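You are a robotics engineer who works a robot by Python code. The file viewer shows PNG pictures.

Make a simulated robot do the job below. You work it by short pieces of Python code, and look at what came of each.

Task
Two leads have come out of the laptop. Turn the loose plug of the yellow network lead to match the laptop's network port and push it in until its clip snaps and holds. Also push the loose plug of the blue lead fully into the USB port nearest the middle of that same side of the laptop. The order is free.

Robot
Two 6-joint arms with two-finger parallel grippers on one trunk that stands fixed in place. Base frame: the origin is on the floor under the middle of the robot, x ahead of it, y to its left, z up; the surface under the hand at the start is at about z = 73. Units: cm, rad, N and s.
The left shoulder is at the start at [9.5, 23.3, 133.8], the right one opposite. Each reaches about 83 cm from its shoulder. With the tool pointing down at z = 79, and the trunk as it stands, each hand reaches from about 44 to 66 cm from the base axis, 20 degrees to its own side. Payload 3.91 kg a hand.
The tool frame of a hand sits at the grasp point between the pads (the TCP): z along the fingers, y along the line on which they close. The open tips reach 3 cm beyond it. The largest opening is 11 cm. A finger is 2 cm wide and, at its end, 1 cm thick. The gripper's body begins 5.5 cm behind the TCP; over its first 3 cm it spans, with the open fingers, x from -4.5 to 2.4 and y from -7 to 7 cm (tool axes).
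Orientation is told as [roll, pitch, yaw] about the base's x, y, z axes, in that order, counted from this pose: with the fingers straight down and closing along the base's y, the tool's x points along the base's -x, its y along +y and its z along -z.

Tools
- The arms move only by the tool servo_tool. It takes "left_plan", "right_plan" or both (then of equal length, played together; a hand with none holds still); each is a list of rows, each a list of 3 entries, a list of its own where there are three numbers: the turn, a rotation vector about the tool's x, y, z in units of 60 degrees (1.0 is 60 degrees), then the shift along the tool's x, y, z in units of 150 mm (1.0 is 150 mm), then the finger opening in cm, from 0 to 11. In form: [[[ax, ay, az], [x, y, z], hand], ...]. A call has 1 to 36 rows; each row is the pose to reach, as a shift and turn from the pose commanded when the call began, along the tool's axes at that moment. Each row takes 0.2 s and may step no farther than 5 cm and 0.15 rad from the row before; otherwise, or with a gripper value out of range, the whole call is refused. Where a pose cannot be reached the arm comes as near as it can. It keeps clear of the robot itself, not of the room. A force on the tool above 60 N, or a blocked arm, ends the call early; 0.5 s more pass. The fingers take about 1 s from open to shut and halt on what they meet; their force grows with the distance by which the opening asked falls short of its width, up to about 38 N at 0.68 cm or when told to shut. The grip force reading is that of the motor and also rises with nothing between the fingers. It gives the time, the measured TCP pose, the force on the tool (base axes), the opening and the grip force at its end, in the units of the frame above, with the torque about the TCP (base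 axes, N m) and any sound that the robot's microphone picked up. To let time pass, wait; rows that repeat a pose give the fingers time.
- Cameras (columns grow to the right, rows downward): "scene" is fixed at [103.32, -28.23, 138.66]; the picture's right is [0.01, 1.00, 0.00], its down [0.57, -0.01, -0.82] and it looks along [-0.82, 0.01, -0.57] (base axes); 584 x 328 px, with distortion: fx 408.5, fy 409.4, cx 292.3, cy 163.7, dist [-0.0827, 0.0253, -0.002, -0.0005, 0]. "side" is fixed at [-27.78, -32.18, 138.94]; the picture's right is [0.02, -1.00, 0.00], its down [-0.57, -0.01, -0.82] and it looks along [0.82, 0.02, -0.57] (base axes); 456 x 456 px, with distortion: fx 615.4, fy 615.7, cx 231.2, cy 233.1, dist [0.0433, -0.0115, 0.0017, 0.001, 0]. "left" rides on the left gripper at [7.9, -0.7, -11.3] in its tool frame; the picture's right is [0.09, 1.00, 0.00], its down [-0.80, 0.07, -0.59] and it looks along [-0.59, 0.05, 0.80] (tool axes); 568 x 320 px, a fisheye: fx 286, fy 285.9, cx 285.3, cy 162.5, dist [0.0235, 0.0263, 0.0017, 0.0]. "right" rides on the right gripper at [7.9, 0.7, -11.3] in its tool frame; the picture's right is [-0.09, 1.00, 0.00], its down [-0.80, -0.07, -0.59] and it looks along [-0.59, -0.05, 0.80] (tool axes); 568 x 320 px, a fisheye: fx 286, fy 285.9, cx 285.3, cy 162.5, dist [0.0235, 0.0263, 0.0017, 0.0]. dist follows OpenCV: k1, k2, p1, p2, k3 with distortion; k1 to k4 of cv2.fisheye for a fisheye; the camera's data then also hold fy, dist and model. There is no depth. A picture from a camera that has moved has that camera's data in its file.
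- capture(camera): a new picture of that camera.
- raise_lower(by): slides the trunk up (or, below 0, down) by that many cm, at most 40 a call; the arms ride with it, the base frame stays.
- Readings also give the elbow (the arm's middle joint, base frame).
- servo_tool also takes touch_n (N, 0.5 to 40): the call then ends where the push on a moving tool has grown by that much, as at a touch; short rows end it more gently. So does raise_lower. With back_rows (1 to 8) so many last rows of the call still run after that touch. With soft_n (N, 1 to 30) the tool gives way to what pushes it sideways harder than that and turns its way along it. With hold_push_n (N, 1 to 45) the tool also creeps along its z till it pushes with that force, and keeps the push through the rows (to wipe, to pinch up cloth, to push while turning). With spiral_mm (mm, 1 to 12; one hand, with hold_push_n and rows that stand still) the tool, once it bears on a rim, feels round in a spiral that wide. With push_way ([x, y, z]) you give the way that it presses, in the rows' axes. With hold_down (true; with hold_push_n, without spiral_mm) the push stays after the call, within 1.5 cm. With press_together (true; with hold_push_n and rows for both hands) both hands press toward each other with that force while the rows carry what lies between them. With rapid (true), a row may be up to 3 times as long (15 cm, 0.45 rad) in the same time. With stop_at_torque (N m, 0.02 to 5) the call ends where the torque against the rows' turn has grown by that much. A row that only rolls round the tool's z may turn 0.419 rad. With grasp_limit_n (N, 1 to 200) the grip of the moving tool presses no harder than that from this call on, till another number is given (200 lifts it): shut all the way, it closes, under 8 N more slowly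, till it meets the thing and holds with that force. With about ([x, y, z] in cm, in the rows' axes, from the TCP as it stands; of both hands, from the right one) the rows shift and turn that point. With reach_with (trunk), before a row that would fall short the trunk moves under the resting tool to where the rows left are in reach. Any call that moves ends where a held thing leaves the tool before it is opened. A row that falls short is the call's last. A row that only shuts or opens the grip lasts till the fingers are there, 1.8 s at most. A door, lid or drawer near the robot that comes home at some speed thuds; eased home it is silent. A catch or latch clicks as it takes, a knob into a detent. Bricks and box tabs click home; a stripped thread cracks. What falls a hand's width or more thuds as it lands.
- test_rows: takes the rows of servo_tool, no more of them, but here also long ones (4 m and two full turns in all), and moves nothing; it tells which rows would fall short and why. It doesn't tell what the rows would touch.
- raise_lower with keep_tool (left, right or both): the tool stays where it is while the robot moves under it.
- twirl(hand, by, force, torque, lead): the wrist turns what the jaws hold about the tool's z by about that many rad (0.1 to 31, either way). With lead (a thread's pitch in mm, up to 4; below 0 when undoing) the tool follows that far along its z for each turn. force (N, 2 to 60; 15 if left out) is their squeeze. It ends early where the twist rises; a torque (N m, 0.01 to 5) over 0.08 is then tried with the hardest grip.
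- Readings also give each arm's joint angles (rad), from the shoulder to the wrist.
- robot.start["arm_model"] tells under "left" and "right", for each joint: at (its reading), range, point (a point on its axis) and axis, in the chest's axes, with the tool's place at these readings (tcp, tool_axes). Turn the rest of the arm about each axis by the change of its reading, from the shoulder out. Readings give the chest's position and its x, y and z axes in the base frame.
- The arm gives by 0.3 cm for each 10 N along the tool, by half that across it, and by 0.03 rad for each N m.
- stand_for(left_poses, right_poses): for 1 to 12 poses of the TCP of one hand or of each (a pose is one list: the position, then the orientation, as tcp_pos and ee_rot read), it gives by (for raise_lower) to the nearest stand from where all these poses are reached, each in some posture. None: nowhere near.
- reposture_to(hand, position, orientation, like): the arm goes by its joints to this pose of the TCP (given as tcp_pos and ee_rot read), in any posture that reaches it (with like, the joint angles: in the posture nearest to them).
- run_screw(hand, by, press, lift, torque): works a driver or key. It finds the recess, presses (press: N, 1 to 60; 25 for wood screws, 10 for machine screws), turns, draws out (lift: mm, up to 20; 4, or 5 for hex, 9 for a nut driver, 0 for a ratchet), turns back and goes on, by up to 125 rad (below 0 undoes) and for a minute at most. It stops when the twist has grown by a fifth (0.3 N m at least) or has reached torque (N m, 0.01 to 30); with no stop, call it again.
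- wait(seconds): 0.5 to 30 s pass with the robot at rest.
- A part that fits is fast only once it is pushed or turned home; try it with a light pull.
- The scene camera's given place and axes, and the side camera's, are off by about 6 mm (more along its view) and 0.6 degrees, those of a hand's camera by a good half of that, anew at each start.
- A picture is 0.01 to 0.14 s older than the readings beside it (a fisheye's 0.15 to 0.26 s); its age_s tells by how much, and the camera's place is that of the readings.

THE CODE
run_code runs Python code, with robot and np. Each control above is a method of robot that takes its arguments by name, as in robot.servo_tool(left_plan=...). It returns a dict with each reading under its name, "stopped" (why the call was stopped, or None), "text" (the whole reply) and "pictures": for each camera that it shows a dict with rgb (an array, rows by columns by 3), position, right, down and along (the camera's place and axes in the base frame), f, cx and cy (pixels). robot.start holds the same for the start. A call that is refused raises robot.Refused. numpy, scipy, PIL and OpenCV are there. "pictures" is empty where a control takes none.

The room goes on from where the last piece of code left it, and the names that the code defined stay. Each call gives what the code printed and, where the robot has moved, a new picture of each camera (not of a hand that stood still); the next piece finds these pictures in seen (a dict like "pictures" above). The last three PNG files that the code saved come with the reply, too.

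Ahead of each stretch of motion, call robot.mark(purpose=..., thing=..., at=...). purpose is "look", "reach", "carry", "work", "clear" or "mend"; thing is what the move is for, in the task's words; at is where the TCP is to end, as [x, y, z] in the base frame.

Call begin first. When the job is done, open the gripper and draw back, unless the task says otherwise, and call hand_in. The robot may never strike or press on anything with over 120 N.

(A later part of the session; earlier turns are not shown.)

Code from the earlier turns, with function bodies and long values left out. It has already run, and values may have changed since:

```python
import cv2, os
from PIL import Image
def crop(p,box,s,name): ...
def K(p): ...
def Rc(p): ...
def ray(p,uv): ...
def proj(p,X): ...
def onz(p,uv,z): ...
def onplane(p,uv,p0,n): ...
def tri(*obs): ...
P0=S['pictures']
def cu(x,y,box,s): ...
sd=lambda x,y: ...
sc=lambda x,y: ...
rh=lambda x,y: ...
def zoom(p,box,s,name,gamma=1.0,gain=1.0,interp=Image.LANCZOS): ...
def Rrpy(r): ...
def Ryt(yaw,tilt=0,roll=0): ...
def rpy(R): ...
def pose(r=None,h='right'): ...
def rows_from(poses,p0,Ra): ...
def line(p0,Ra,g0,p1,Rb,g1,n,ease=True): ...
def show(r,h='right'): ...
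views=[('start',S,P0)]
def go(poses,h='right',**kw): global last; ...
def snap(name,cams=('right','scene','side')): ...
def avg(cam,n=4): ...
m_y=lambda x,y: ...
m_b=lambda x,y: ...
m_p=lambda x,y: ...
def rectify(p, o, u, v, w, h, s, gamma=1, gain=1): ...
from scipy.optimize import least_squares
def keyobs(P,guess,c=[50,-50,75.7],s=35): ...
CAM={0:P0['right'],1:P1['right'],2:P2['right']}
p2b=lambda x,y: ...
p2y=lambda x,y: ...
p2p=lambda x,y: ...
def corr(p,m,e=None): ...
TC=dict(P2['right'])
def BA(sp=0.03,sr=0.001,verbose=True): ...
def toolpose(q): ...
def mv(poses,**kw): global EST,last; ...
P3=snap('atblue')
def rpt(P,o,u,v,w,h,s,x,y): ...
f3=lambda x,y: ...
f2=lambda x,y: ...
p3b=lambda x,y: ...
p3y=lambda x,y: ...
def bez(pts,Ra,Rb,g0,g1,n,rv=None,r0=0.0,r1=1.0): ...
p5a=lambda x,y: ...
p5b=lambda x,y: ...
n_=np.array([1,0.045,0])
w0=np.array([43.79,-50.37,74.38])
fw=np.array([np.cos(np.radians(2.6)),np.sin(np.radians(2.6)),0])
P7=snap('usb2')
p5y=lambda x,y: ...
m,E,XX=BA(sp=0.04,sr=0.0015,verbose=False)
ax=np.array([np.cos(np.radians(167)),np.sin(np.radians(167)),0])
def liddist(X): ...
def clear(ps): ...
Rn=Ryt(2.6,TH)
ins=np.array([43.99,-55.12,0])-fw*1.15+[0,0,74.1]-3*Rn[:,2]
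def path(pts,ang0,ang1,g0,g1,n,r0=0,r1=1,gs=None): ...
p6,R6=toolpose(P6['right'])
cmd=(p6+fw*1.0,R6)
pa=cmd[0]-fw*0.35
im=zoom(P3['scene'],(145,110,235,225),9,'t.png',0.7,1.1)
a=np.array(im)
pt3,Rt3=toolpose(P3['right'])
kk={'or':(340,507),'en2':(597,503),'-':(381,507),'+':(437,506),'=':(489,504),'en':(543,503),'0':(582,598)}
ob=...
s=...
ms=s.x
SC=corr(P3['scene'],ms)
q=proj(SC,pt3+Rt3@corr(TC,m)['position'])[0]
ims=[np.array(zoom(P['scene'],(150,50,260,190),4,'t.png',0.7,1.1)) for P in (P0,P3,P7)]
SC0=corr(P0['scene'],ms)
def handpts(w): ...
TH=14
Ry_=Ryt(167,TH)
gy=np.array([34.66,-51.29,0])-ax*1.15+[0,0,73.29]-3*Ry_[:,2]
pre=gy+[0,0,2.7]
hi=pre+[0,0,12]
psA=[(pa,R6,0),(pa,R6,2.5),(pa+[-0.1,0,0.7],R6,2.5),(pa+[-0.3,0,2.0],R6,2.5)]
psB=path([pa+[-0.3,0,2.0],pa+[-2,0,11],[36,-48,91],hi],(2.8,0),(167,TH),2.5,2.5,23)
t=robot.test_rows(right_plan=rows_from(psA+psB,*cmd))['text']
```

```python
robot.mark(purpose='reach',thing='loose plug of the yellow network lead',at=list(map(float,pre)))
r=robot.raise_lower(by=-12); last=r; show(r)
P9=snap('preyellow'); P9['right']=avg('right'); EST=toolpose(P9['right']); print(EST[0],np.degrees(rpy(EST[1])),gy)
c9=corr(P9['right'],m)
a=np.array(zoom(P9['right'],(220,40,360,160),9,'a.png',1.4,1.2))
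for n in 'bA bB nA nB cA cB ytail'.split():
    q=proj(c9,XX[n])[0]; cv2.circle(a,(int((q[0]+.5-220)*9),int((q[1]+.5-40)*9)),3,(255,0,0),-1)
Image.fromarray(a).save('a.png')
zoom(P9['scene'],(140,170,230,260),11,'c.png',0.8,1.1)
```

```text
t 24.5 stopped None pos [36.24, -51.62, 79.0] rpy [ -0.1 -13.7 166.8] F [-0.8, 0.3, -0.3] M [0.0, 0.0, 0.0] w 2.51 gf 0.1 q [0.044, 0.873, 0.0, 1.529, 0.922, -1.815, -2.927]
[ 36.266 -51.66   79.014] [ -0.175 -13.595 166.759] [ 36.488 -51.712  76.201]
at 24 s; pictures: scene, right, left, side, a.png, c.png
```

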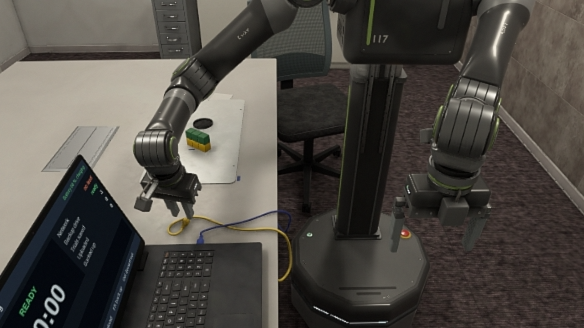

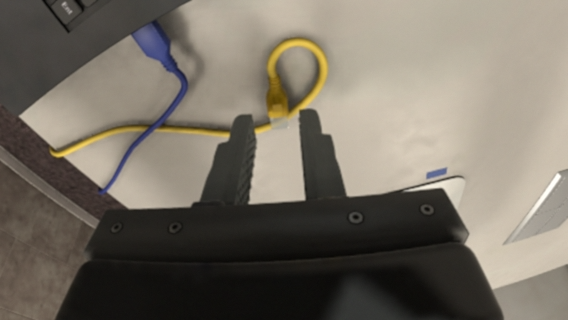

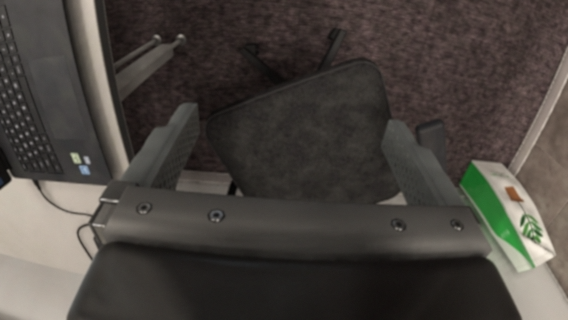

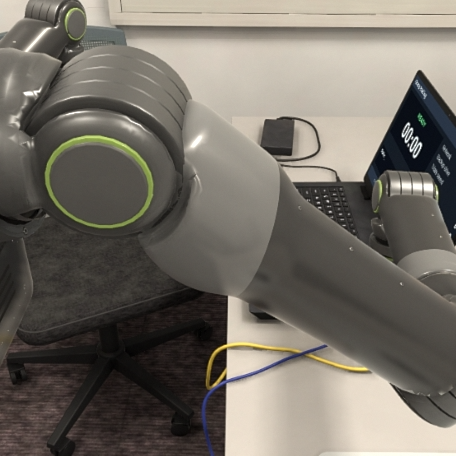

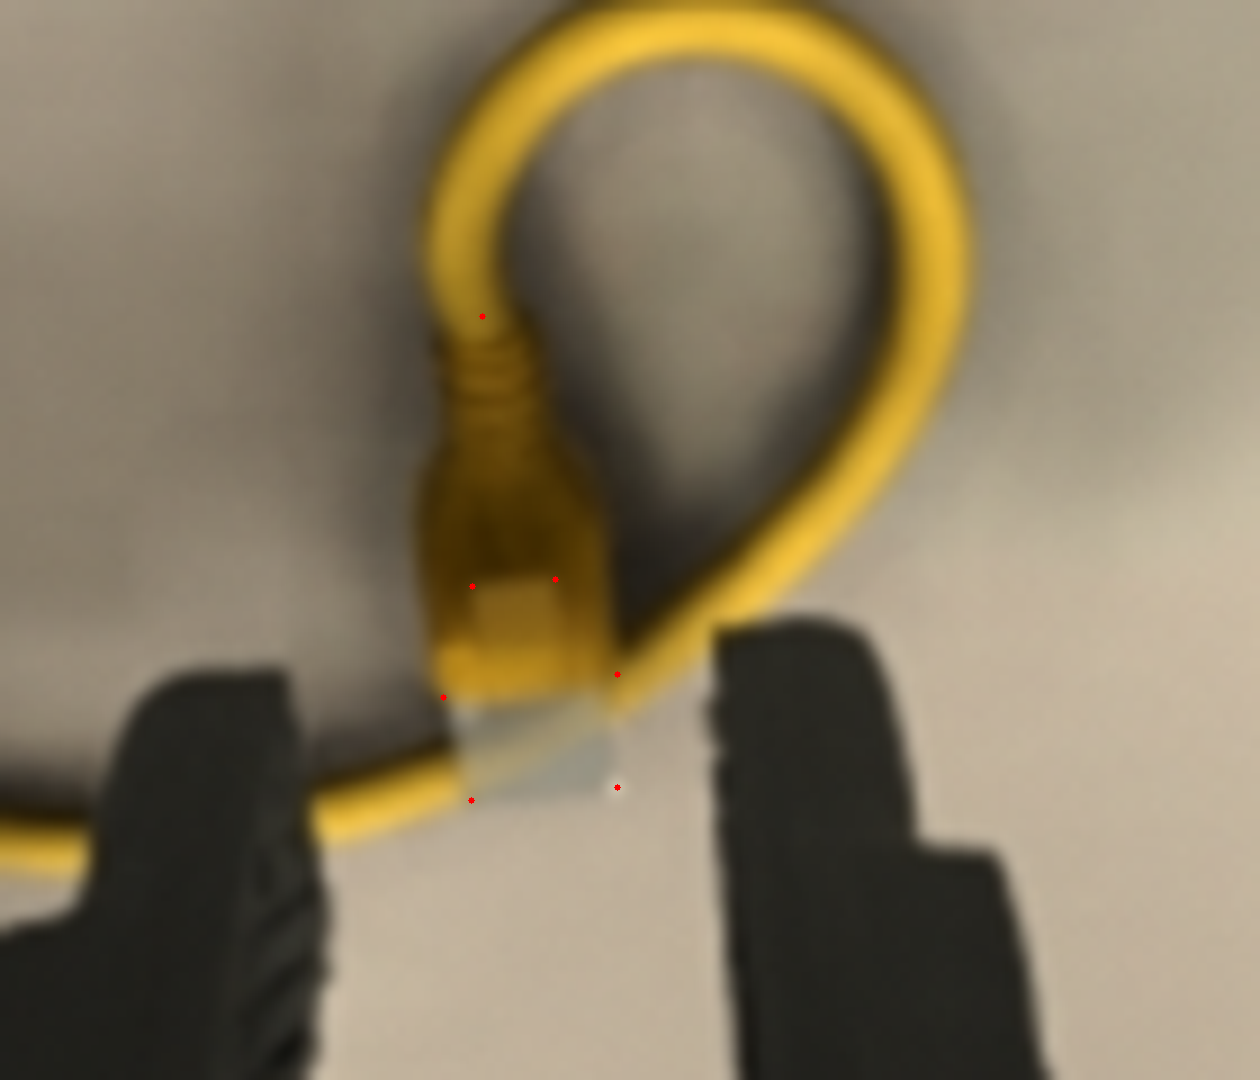

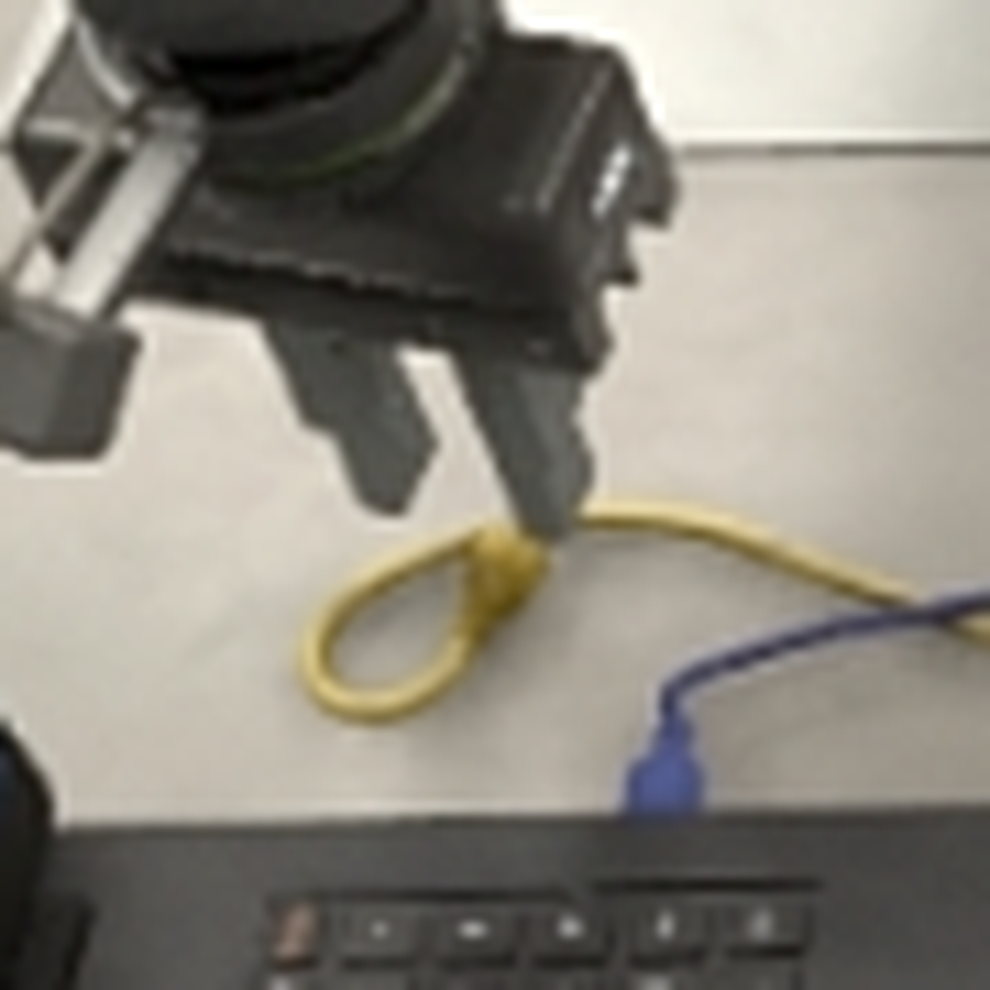

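```python
p,R=EST
Rg=Ryt(165.6,TH)
mid=gy+[0,0,0.8]
ps=line(p,R,2.5,mid,Rg,2.1,4,False)+line(mid,Rg,2.1,gy+[0,0,-0.05],Rg,2.1,4,False)
t=robot.test_rows(right_plan=rows_from(ps,*EST))['text']; print(t)
if t.startswith('every'):
    robot.mark(purpose='reach',thing='loose plug of the yellow network lead',at=list(map(float,gy)))
    r=mv(ps,touch_n=3)
    P10=snap('atyellow'); P10['right']=avg('right')
    zoom(P10['right'],(220,60,360,180),9,'a.png',0.9,1.3)
    zoom(P10['scene'],(155,195,215,250),16,'c.png',0.8,1.1)
```

```text
every row is in reach
t 26.6 stopped stopped in row 8 (right hand): the force on the tool changed by as much as was asked; the commanded pose now lies on the row's line, as far along as the tool got pos [36.49, -51.76, 76.34] rpy [  0.3 -14.2 165.7] F [-0.4, -0.3, 1.2] M [0.0, 0.0, 0.01] w 2.08 gf 0.2 q [0.061, 0.817, 0.0, 1.449, 0.852, -1.784, -2.964]
t: 26.6
left_tcp_pos: [60.45, -5.34, 94.69]
left_ee_rot: [0.002, 0.003, 0.0]
left_force: [0.7, 0.1, 0.2]
left_moment: [0.0, -0.02, -0.01]
left_gripper_width: 11.02
left_grip_force: 0.0
left_joint angles: [1.044, -0.339, 0.0, 0.976, -0.072, -1.969, 0.475]
left_elbow: [35.97, 7.38, 104.39]
right_tcp_pos: [36.49, -51.76, 76.34]
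right_ee_rot: [0.006, -0.247, 2.892]
right_force: [-0.4, -0.3, 1.2]
right_moment: [0.0, 0.0, 0.01]
right_gripper_width: 2.08
right_grip_force: 0.2
right_joint angles: [0.061, 0.817, 0.0, 1.449, 0.852, -1.784, -2.964]
right_elbow: [11.99, -49.03, 97.53]
right joints allow a turn about the tool's z of: [5.934, 0.0]
trunk travel left (down, up): [-70.5, 23.5]
chest position: [0.47, -0.33, 120.87]
chest axes: [[1.0, 0.0, -0.0038], [0.0, 1.0, 0.0026], [0.0038, -0.0026, 1.0]]
stopped in row 8 (right hand): the force on the tool changed by as much as was asked; the commanded pose now lies on the row's line, as far along as the tool got
   est [ 36.49  -51.867  76.364] [  0.32 -14.12 165.67]
at 27 s; pictures: scene, right, side, a.png, c.png
```

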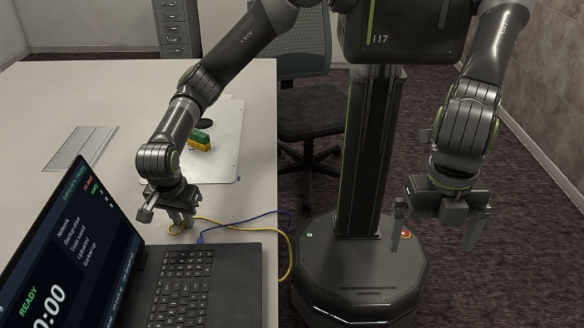

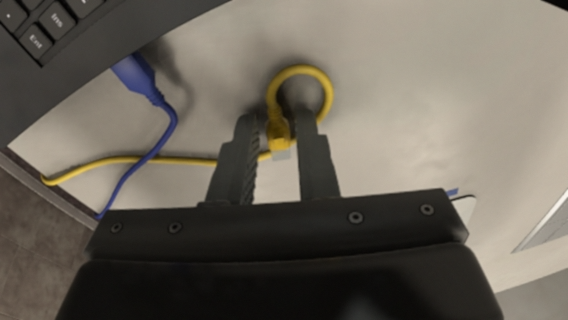

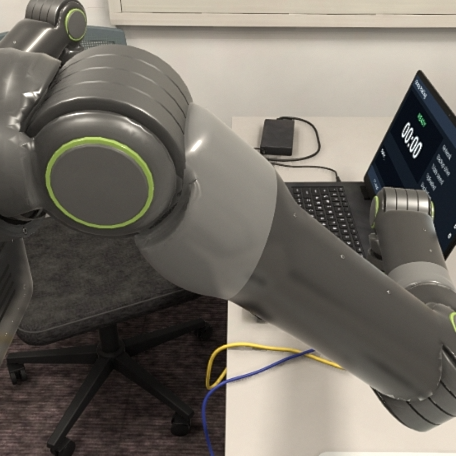

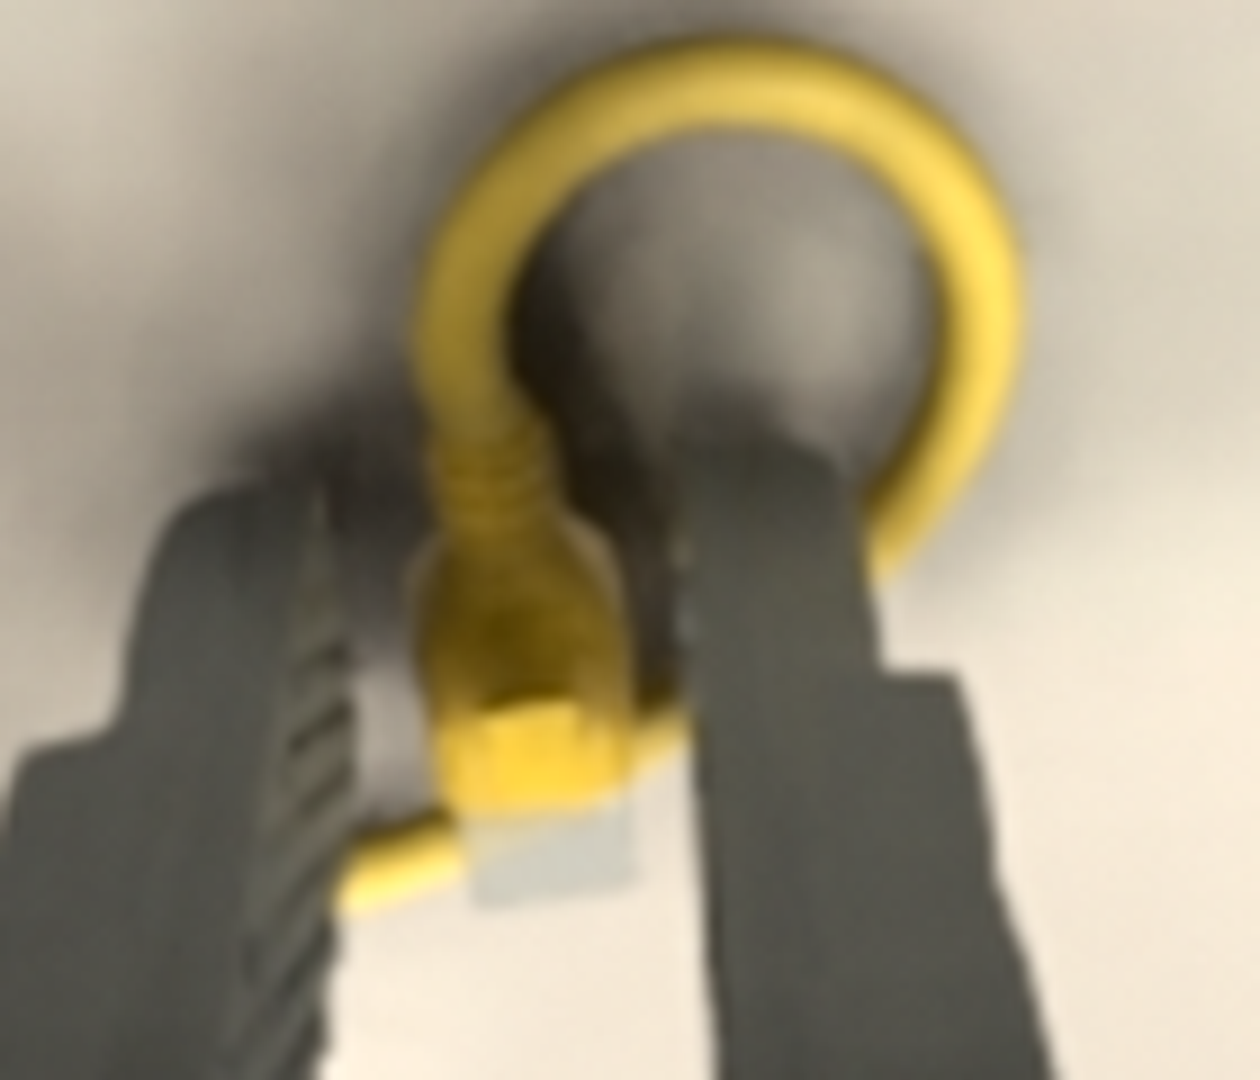

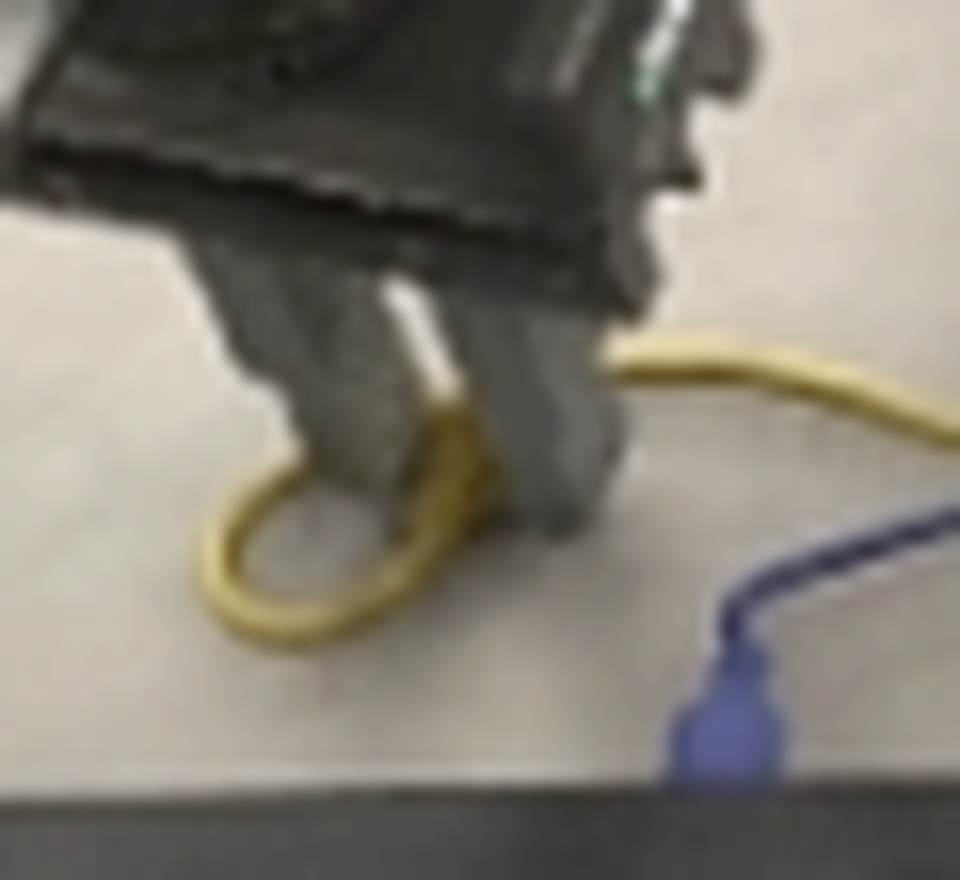

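```python
p,R=EST
robot.mark(purpose='reach',thing='loose plug of the yellow network lead',at=list(map(float,p+[0,0,-0.1])))
q=p+[0,0.05,-0.1]
r=mv([(q,R,1.7),(q,R,0.0)])
P11=snap('gripyellow'); P11['right']=avg('right')
zoom(P11['right'],(220,60,360,180),9,'a.png',0.9,1.3)
zoom(P11['scene'],(155,195,215,250),16,'c.png',0.8,1.1)
```

```text
t 27.5 stopped None pos [36.51, -51.86, 76.32] rpy [  0.5 -14.1 165.6] F [0.7, -2.1, 2.1] M [-0.06, 0.03, -0.01] w 1.18 gf 38.2 q [0.061, 0.813, 0.0, 1.449, 0.846, -1.787, -2.962]
   est [ 36.518 -51.739  76.357] [  0.43 -14.03 165.67]
at 28 s; pictures: scene, right, side, a.png, c.png
```

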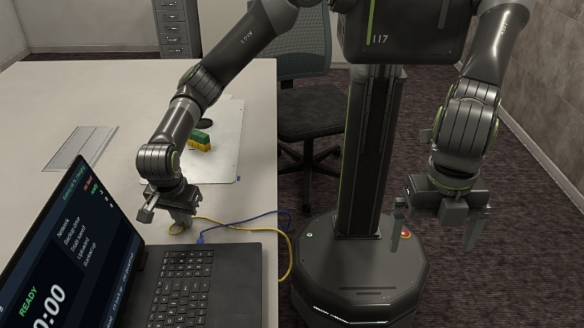

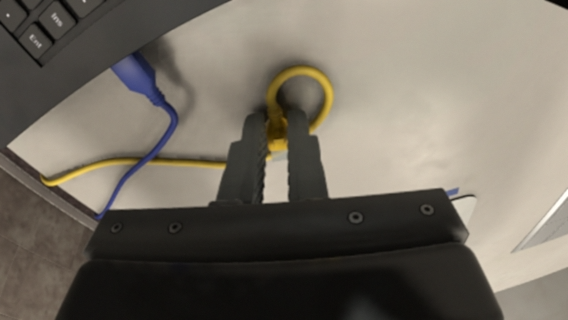

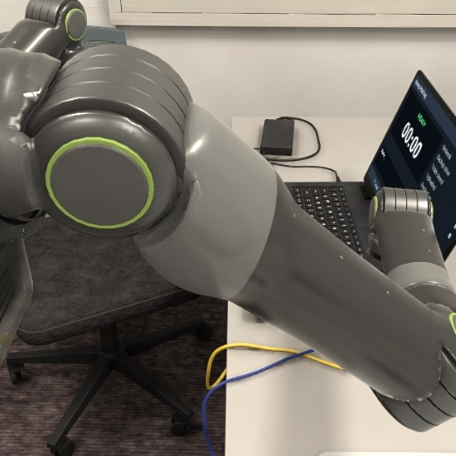

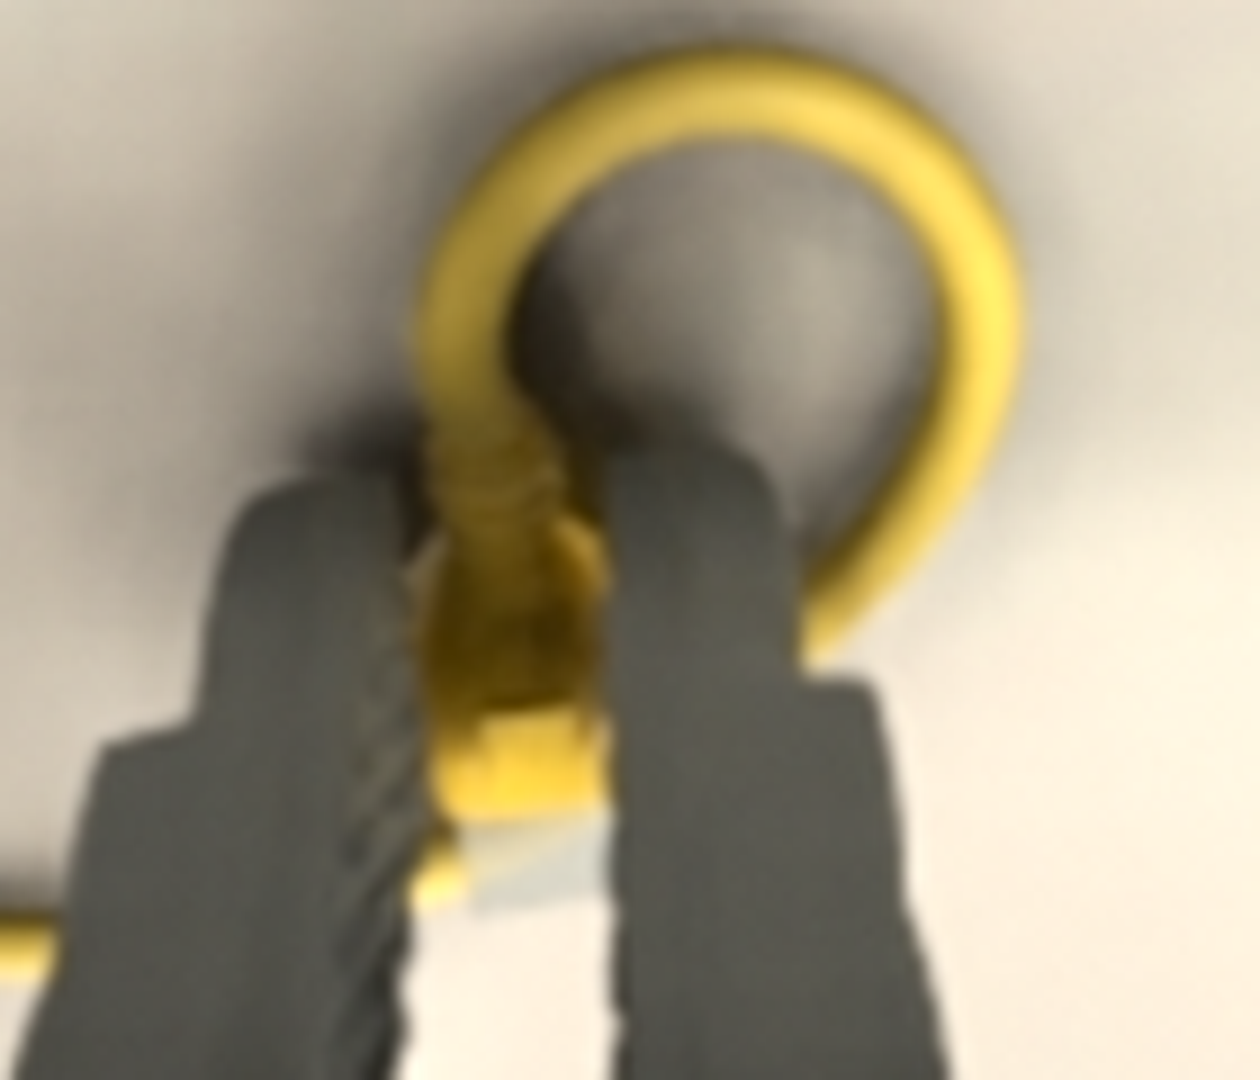

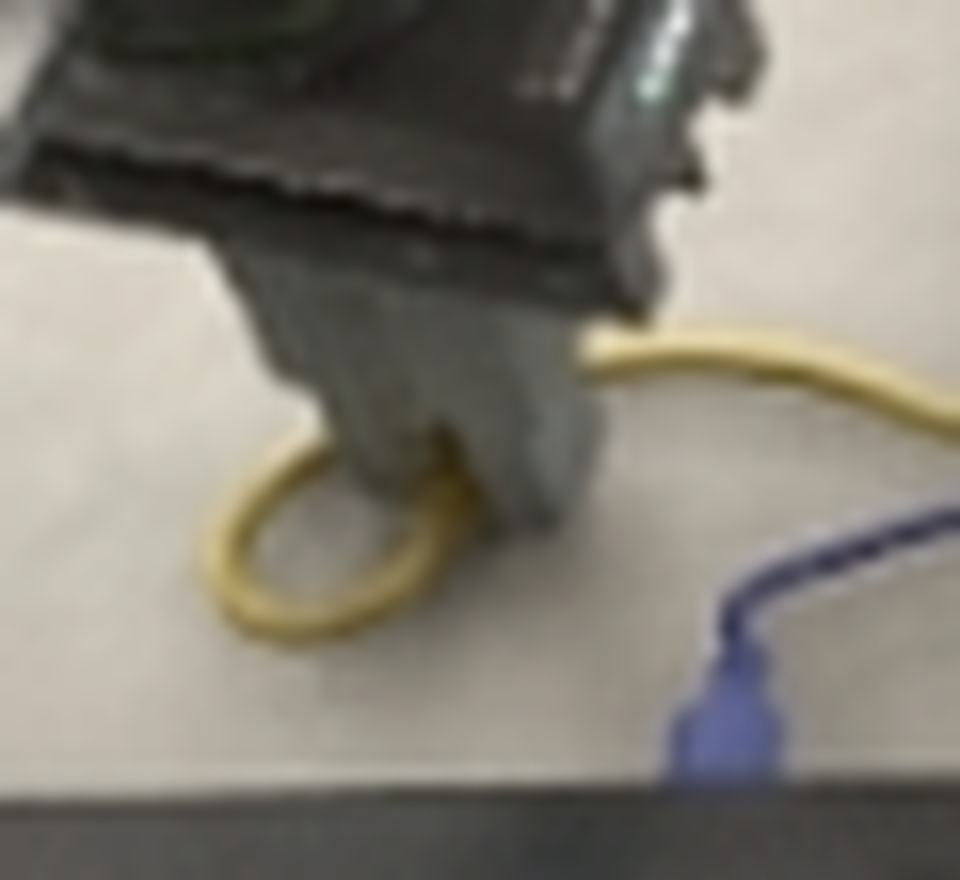

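```python
pg=np.array([36.51,-51.79,76.34]); Rg=EST[1]
HL={n:Rg.T@(XX[n]-pg) for n in 'bA bB nA nB cA cB ytail'.split()}
TCc=corr(TC,m)
for n in HL: print(n,HL[n],(proj(TCc,HL[n])[0]+.5-[220,60])*9)
nose=Rg.T@((XX['nA']+XX['nB'])/2*[1,1,0]+[0,0,73.57]-pg); nose[1]=0; print('nose',nose)
Rn=Ryt(2.6,TH); port=np.array([43.99,-55.12,74.35])
tg=port-fw*0.8-Rn@nose; print(tg)
p,R=EST
psC=path([p,p+[-0.5,0.3,5.5],[31.5,-50.5,81],[35,-55.5,79.5],tg],(165.7,TH),(2.6,TH),0,0,26,r0=0.05,r1=0.93)
print(clear(psC)); print(np.array([np.r_[q[0]+q[1]@nose,(q[0]+q[1]@[1,0,3])[2]] for q in psC]))
t=robot.test_rows(right_plan=rows_from(psC,*EST))['text']; print(t)
if t.startswith('every') and clear(psC).min()>1.5:
    robot.mark(purpose='carry',thing='loose plug of the yellow network lead',at=list(map(float,tg)))
    r=mv(psC)
    P12=snap('prenet'); P12['right']=avg('right')
    zoom(P12['right'],(220,90,360,210),9,'a.png',0.7,1.2)
    zoom(P12['scene'],(125,180,225,260),12,'c.png',0.8,1.1)
```

```text
bA [-1.294  0.587  2.727] [624.366 783.957]
bB [-1.324 -0.68   2.602] [434.067 813.295]
nA [-2.384  0.52   3.005] [626.814 892.91 ]
nB [-2.386 -0.594  2.941] [467.482 910.921]
cA [-0.118  0.234  1.873] [553.43  705.328]
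cB [-0.121 -0.326  1.864] [462.14  713.957]
ytail [ 1.611 -0.125  2.41 ] [465.334 417.009]
nose [-2.272  0.     3.423]
[ 40.161 -55.294  77.122]
[2.7 2.6 1.7 0.8 0.  0.5 0.5 1.6 3.5 5.6 6.5 6.  5.7 5.6 5.9 5.8 5.4 4.8 4.4 4.1 4.1 4.1 4.2 3.6 3.2 2.8]
[[ 33.504 -50.954  74.176  73.795]
 [ 33.41  -50.827  74.753  74.372]
 [ 33.356 -50.477  75.301  74.92 ]
 [ 33.306 -50.125  75.807  75.426]
 [ 33.269 -49.787  76.26   75.879]
 [ 33.259 -49.479  76.652  76.271]
 [ 33.287 -49.217  76.979  76.598]
 [ 33.364 -49.017  77.237  76.856]
 [ 33.501 -48.894  77.426  77.045]
 [ 33.706 -48.861  77.546  77.165]
 [ 33.983 -48.924  77.602  77.221]
 [ 34.337 -49.089  77.596  77.215]
 [ 34.766 -49.356  77.535  77.154]
 [ 35.267 -49.72   77.424  77.042]
 [ 35.832 -50.17   77.269  76.887]
 [ 36.455 -50.694  77.076  76.695]
 [ 37.123 -51.273  76.853  76.471]
 [ 37.824 -51.888  76.604  76.223]
 [ 38.546 -52.518  76.337  75.955]
 [ 39.276 -53.142  76.055  75.674]
 [ 39.999 -53.74   75.765  75.384]
 [ 40.704 -54.294  75.472  75.091]
 [ 41.38  -54.788  75.179  74.798]
 [ 42.014 -55.105  74.892  74.511]
 [ 42.617 -55.156  74.614  74.233]
 [ 43.191 -55.156  74.35   73.969]]
every row is in reach
at 28 s; pictures: scene, side
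```

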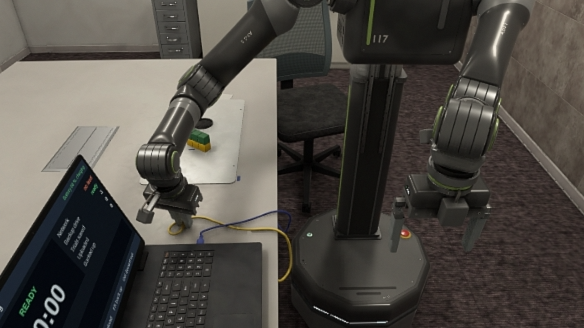

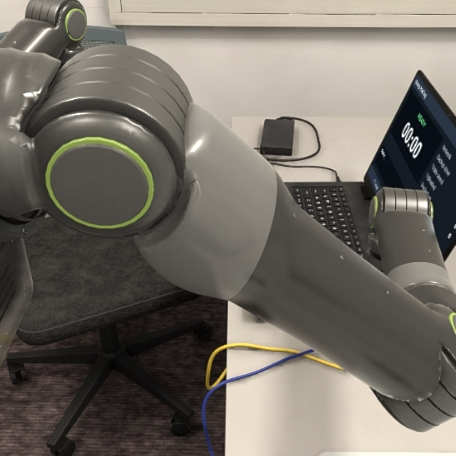

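```python
p,R=EST
psC=path([p,p+[-2.5,0.8,6],[28,-49.5,81],[34,-56,79.3],tg],(165.7,TH),(2.6,TH),0,0,28,r0=0.11,r1=0.93)
print(clear(psC)); print(np.array([q[0]+q[1]@nose for q in psC])[::3])
t=robot.test_rows(right_plan=rows_from(psC,*EST))['text']; print(t)
if t.startswith('every') and clear(psC).min()>2:
    robot.mark(purpose='carry',thing='loose plug of the yellow network lead',at=list(map(float,tg)))
    r=mv(psC)
    P12=snap('prenet'); P12['right']=avg('right')
    zoom(P12['right'],(220,90,360,210),9,'a.png',0.7,1.2)
    zoom(P12['scene'],(125,180,225,260),12,'c.png',0.8,1.1)
```

```text
[2.7 3.  3.3 3.3 2.3 1.3 1.3 2.  2.5 4.3 6.2 8.3 7.9 7.5 7.4 7.4 7.4 7.  6.2 5.6 5.2 4.9 4.7 4.7 4.3 3.7 3.2 2.8]
[[ 33.304 -50.904  74.183]
 [ 32.237 -50.547  75.827]
 [ 31.436 -49.351  77.026]
 [ 31.235 -48.619  77.643]
 [ 31.942 -48.713  77.697]
 [ 33.601 -49.738  77.312]
 [ 35.972 -51.459  76.65 ]
 [ 38.631 -53.381  75.862]
 [ 41.129 -54.968  75.067]
 [ 43.191 -55.156  74.35 ]]
every row is in reach
at 28 s; pictures: scene, side
```

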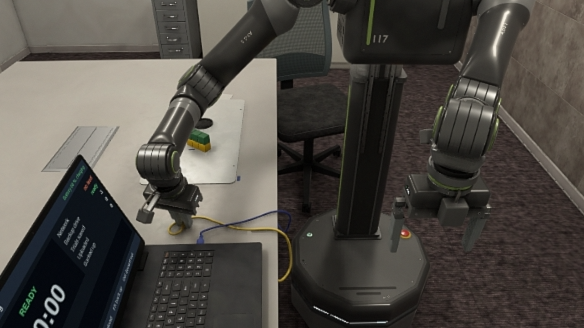

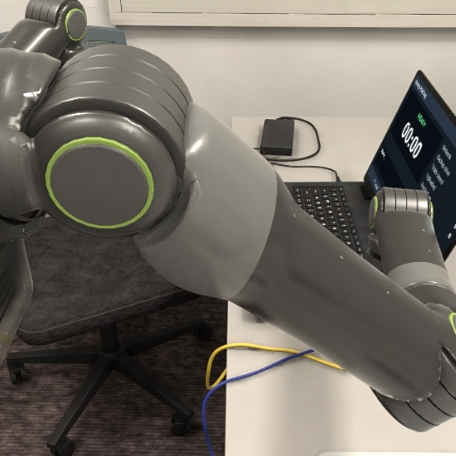

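```python
p,R=EST
psC=path([p,p+[-3.5,1.2,6.5],[27.5,-49.5,81],[34,-56,79.3],tg],(165.7,TH),(2.6,TH),0,0,29,r0=0.15,r1=0.94)
print(clear(psC))
t=robot.test_rows(right_plan=rows_from(psC,*EST))['text']; print(t)
if t.startswith('every') and clear(psC).min()>2:
    robot.mark(purpose='carry',thing='loose plug of the yellow network lead',at=list(map(float,tg)))
    r=mv(psC)
    P12=snap('prenet'); P12['right']=avg('right')
    zoom(P12['right'],(220,90,360,210),9,'a.png',0.7,1.2)
    zoom(P12['scene'],(125,180,225,260),12,'c.png',0.8,1.1)
```

```text
[2.8 3.1 3.4 3.7 3.9 3.1 2.1 2.1 2.7 3.1 4.7 6.6 8.5 8.3 7.8 7.5 7.5 7.4 7.  6.2 5.5 5.  4.7 4.5 4.4 4.3 3.6 3.2 2.8]
every row is in reach
t 33.7 stopped None pos [40.18, -55.21, 77.01] rpy [  0.1 -14.    2.3] F [0.3, -0.2, -0.2] M [0.0, 0.0, 0.01] w 1.18 gf 37.4 q [-0.113, 0.949, 0.0, 1.539, 0.979, -1.196, -0.105]
   est [ 40.157 -55.287  76.923] [  0.23 -13.89   2.3 ]
at 34 s; pictures: scene, right, side, a.png, c.png
```

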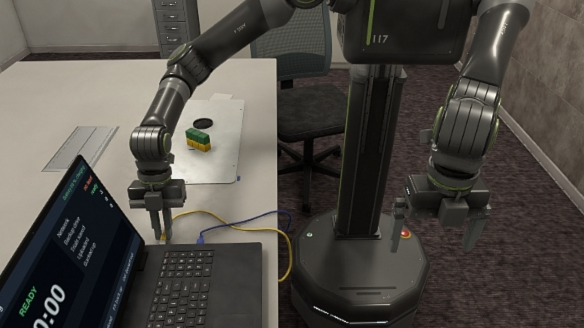

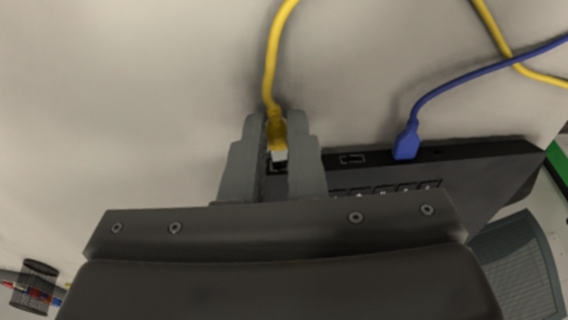

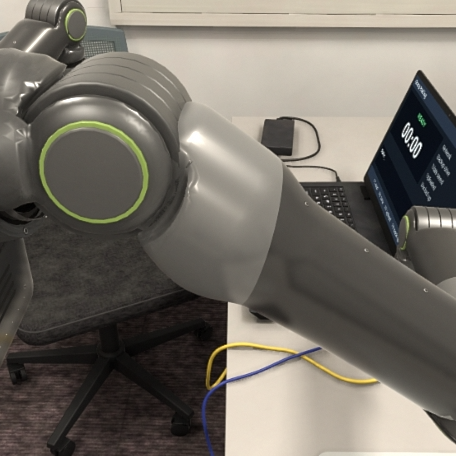

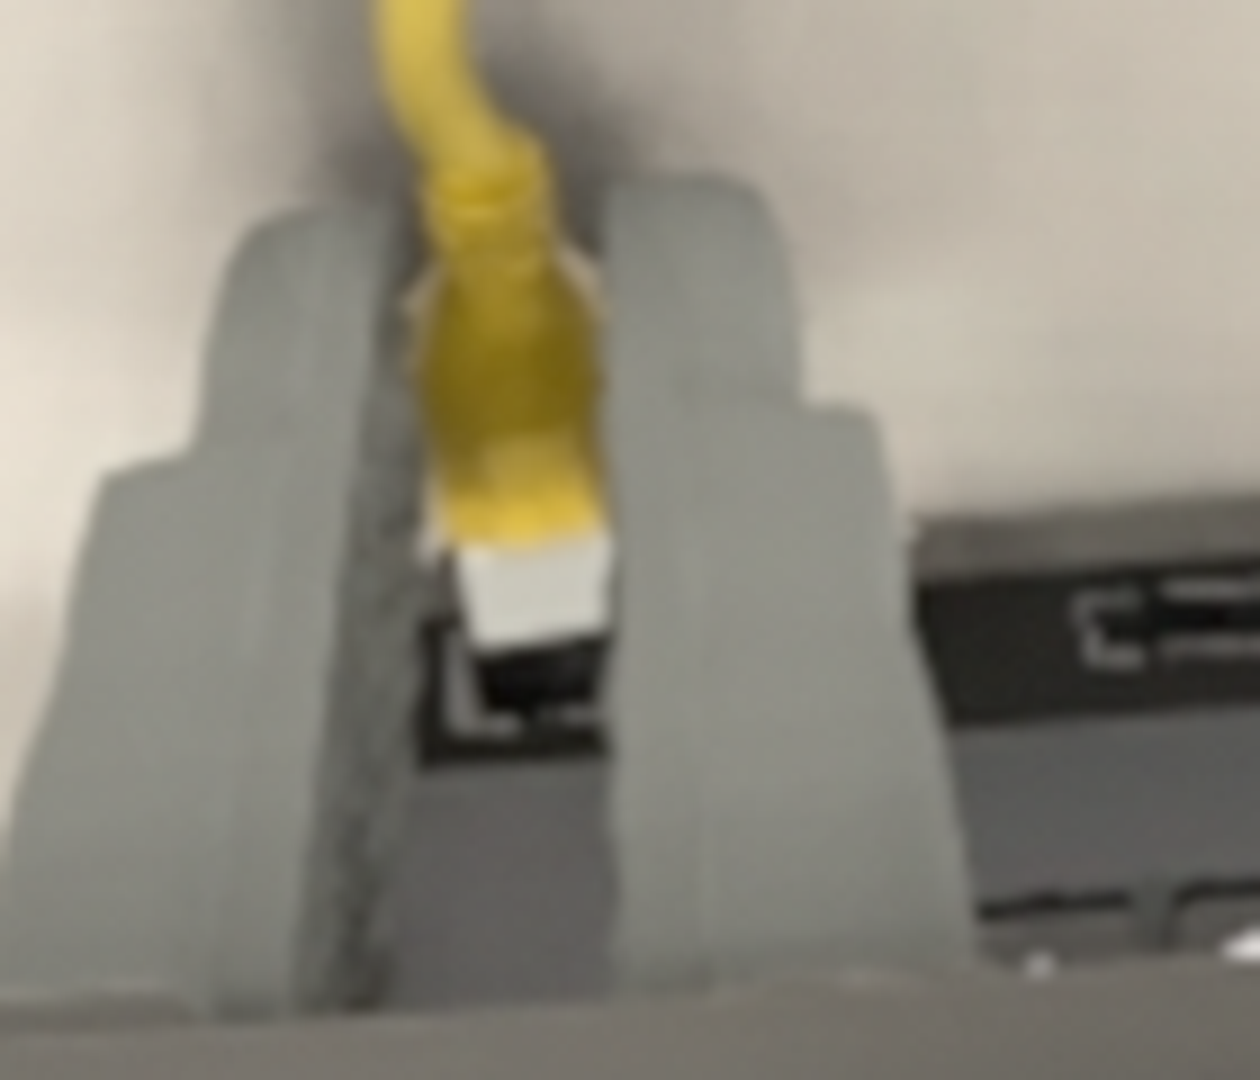

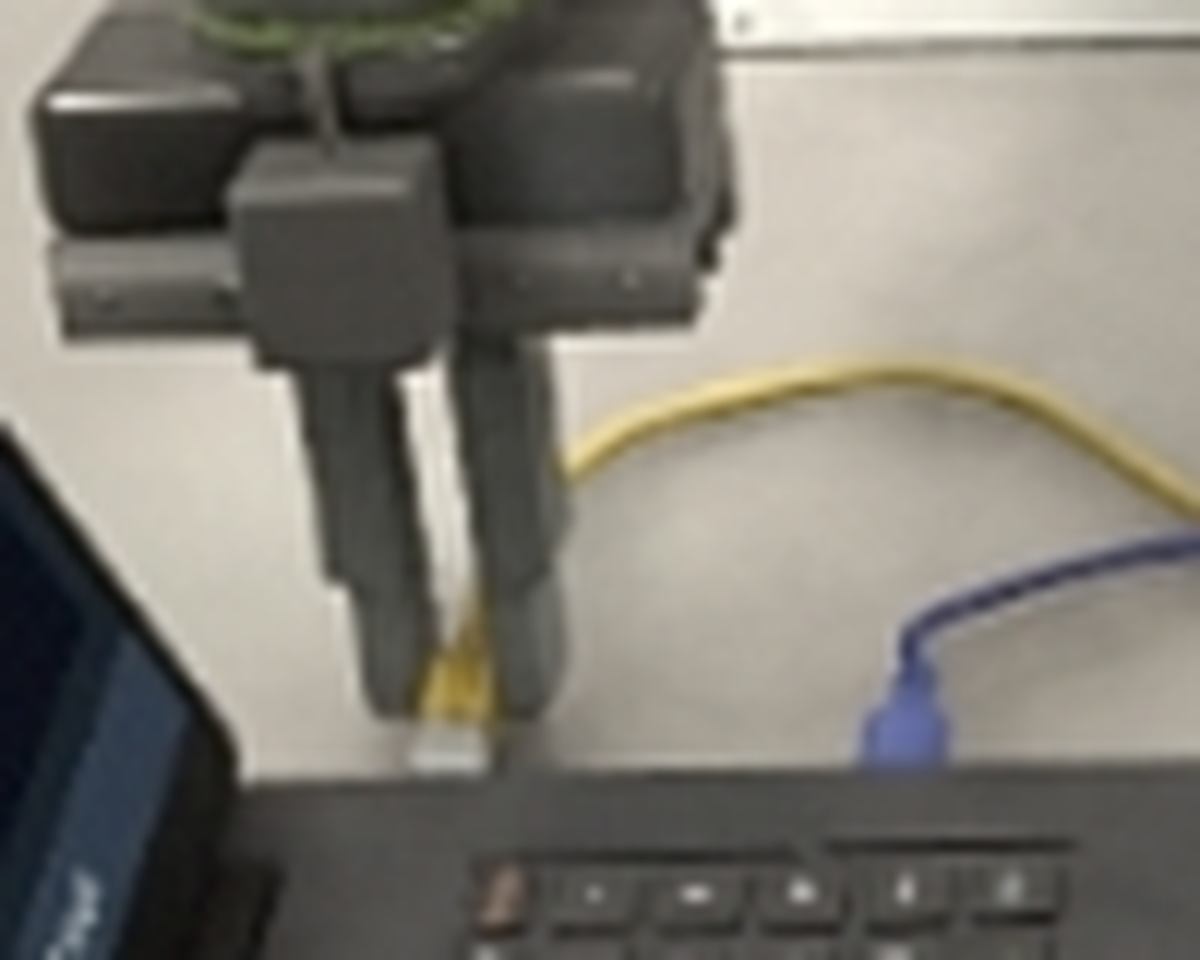

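```python
c12=corr(P12['right'],m); pt,Rt=EST
for nm,uv in dict(L=(458,690),T=(500,722),T2=(585,716),top=(500,765),bot=(432,622),top2=(1100,716),bot2=(1100,568),hT=(1200,648),hB=(1200,589),hL=(1088,630)).items(): print(nm,onplane(c12,p5a(*uv),w0,n_))
f3c=corr(CAM[3],m,E[3])
for nm,xy in dict(top=(1148,70),bot=(1148,203),nT=(1148,106),nB=(1148,191),nL=(1205,148),nR=(1091,148),hT=(694,120),hB=(694,175),hL=(767,147)).items(): print('v3',nm,onplane(f3c,f3(*xy),w0,n_))
up_t=Rg.T@[0,0,1]
for dz in (-0.05,0,0.05):
    a=onplane(TCc,p5a(478,648),(HL['nA']+HL['nB'])/2+up_t*dz,up_t); b=onplane(TCc,p5a(603,632),(HL['nA']+HL['nB'])/2+up_t*dz,up_t); c=onplane(TCc,p5a(457,550),(HL['nA']+HL['nB'])/2+up_t*dz,up_t)
    print('nose corner',a,pt+Rt@a,pt+Rt@b,pt+Rt@c)
Image.fromarray(rectify(c12,[43.9,-53,74.4],[0.045,-1,0],[0,0,-1],8,3,150,0.6,1.3)).save('a.png')
```

```text
L [ 44.038 -55.88   74.399]
T [ 44.024 -55.576  74.726]
T2 [ 43.997 -54.964  74.734]
top [ 44.024 -55.581  75.114]
bot [ 44.047 -56.075  73.729]
top2 [ 43.832 -51.313  75.116]
bot2 [ 43.823 -51.093  73.738]
hT [ 43.795 -50.488  74.576]
hB [ 43.791 -50.385  74.02 ]
hL [ 43.831 -51.276  74.322]
v3 top [ 44.004 -55.129  75.176]
v3 bot [ 44.004 -55.129  73.778]
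v3 nT [ 44.004 -55.129  74.797]
v3 nB [ 44.004 -55.129  73.904]
v3 nL [ 44.031 -55.728  74.355]
v3 nR [ 43.977 -54.529  74.356]
v3 hT [ 43.789 -50.356  74.653]
v3 hB [ 43.789 -50.356  74.075]
v3 hL [ 43.824 -51.123  74.369]
nose corner [-2.546 -0.538  3.061] [ 43.383 -55.684  74.56 ] [ 43.284 -54.8    74.557] [ 42.341 -55.745  74.563]
nose corner [-2.5   -0.531  2.998] [ 43.323 -55.68   74.61 ] [ 43.225 -54.799  74.607] [ 42.286 -55.741  74.613]
nose corner [-2.454 -0.524  2.935] [ 43.263 -55.675  74.66 ] [ 43.165 -54.799  74.657] [ 42.231 -55.736  74.663]
at 34 s; pictures: a.png
```

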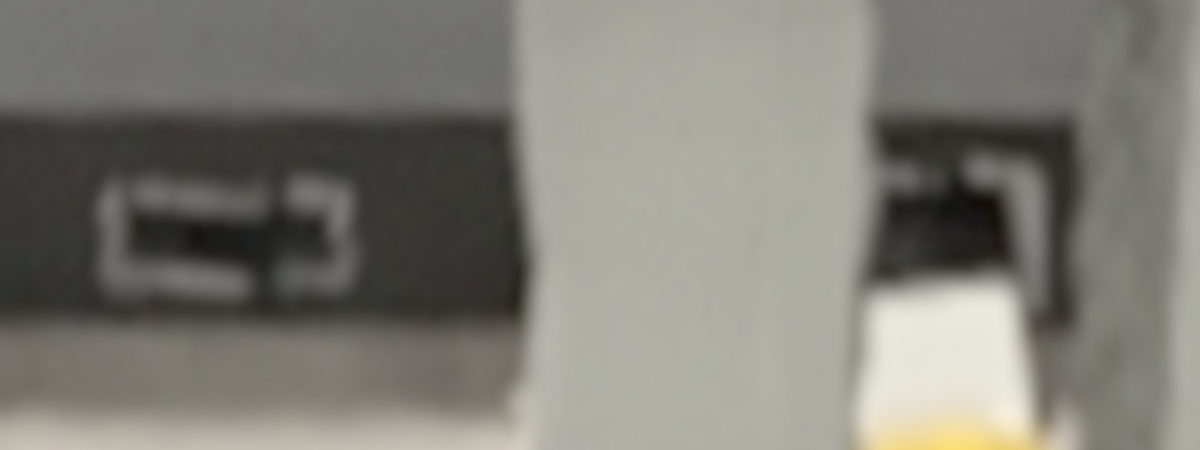

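```python
p,R=EST
p1=p+fw*0.3+[0,-0.17,0.11]
ps=[(p1,Rn,0)]+[(p1+fw*0.12*i,Rn,0) for i in range(1,9)]
robot.mark(purpose='work',thing='loose plug of the yellow network lead into the network port',at=list(map(float,p1+fw*1.5)))
r=mv(ps,touch_n=3)
P13=snap('net1'); P13['right']=avg('right')
zoom(P13['right'],(240,120,320,200),12,'a.png',0.7,1.15)
zoom(P13['scene'],(125,180,225,260),12,'c.png',0.8,1.1)
```

```text
t 35.8 stopped None pos [41.42, -55.27, 77.04] rpy [  0.1 -14.1   2.3] F [-1.0, 0.0, -0.1] M [-0.03, -0.01, 0.02] w 1.18 gf 38.4 q [-0.07, 0.935, 0.0, 1.504, 0.97, -1.216, -0.122]
   est [ 41.472 -55.45   77.169] [  0.25 -13.98   2.32]
at 36 s; pictures: scene, right, side, a.png, c.png
```

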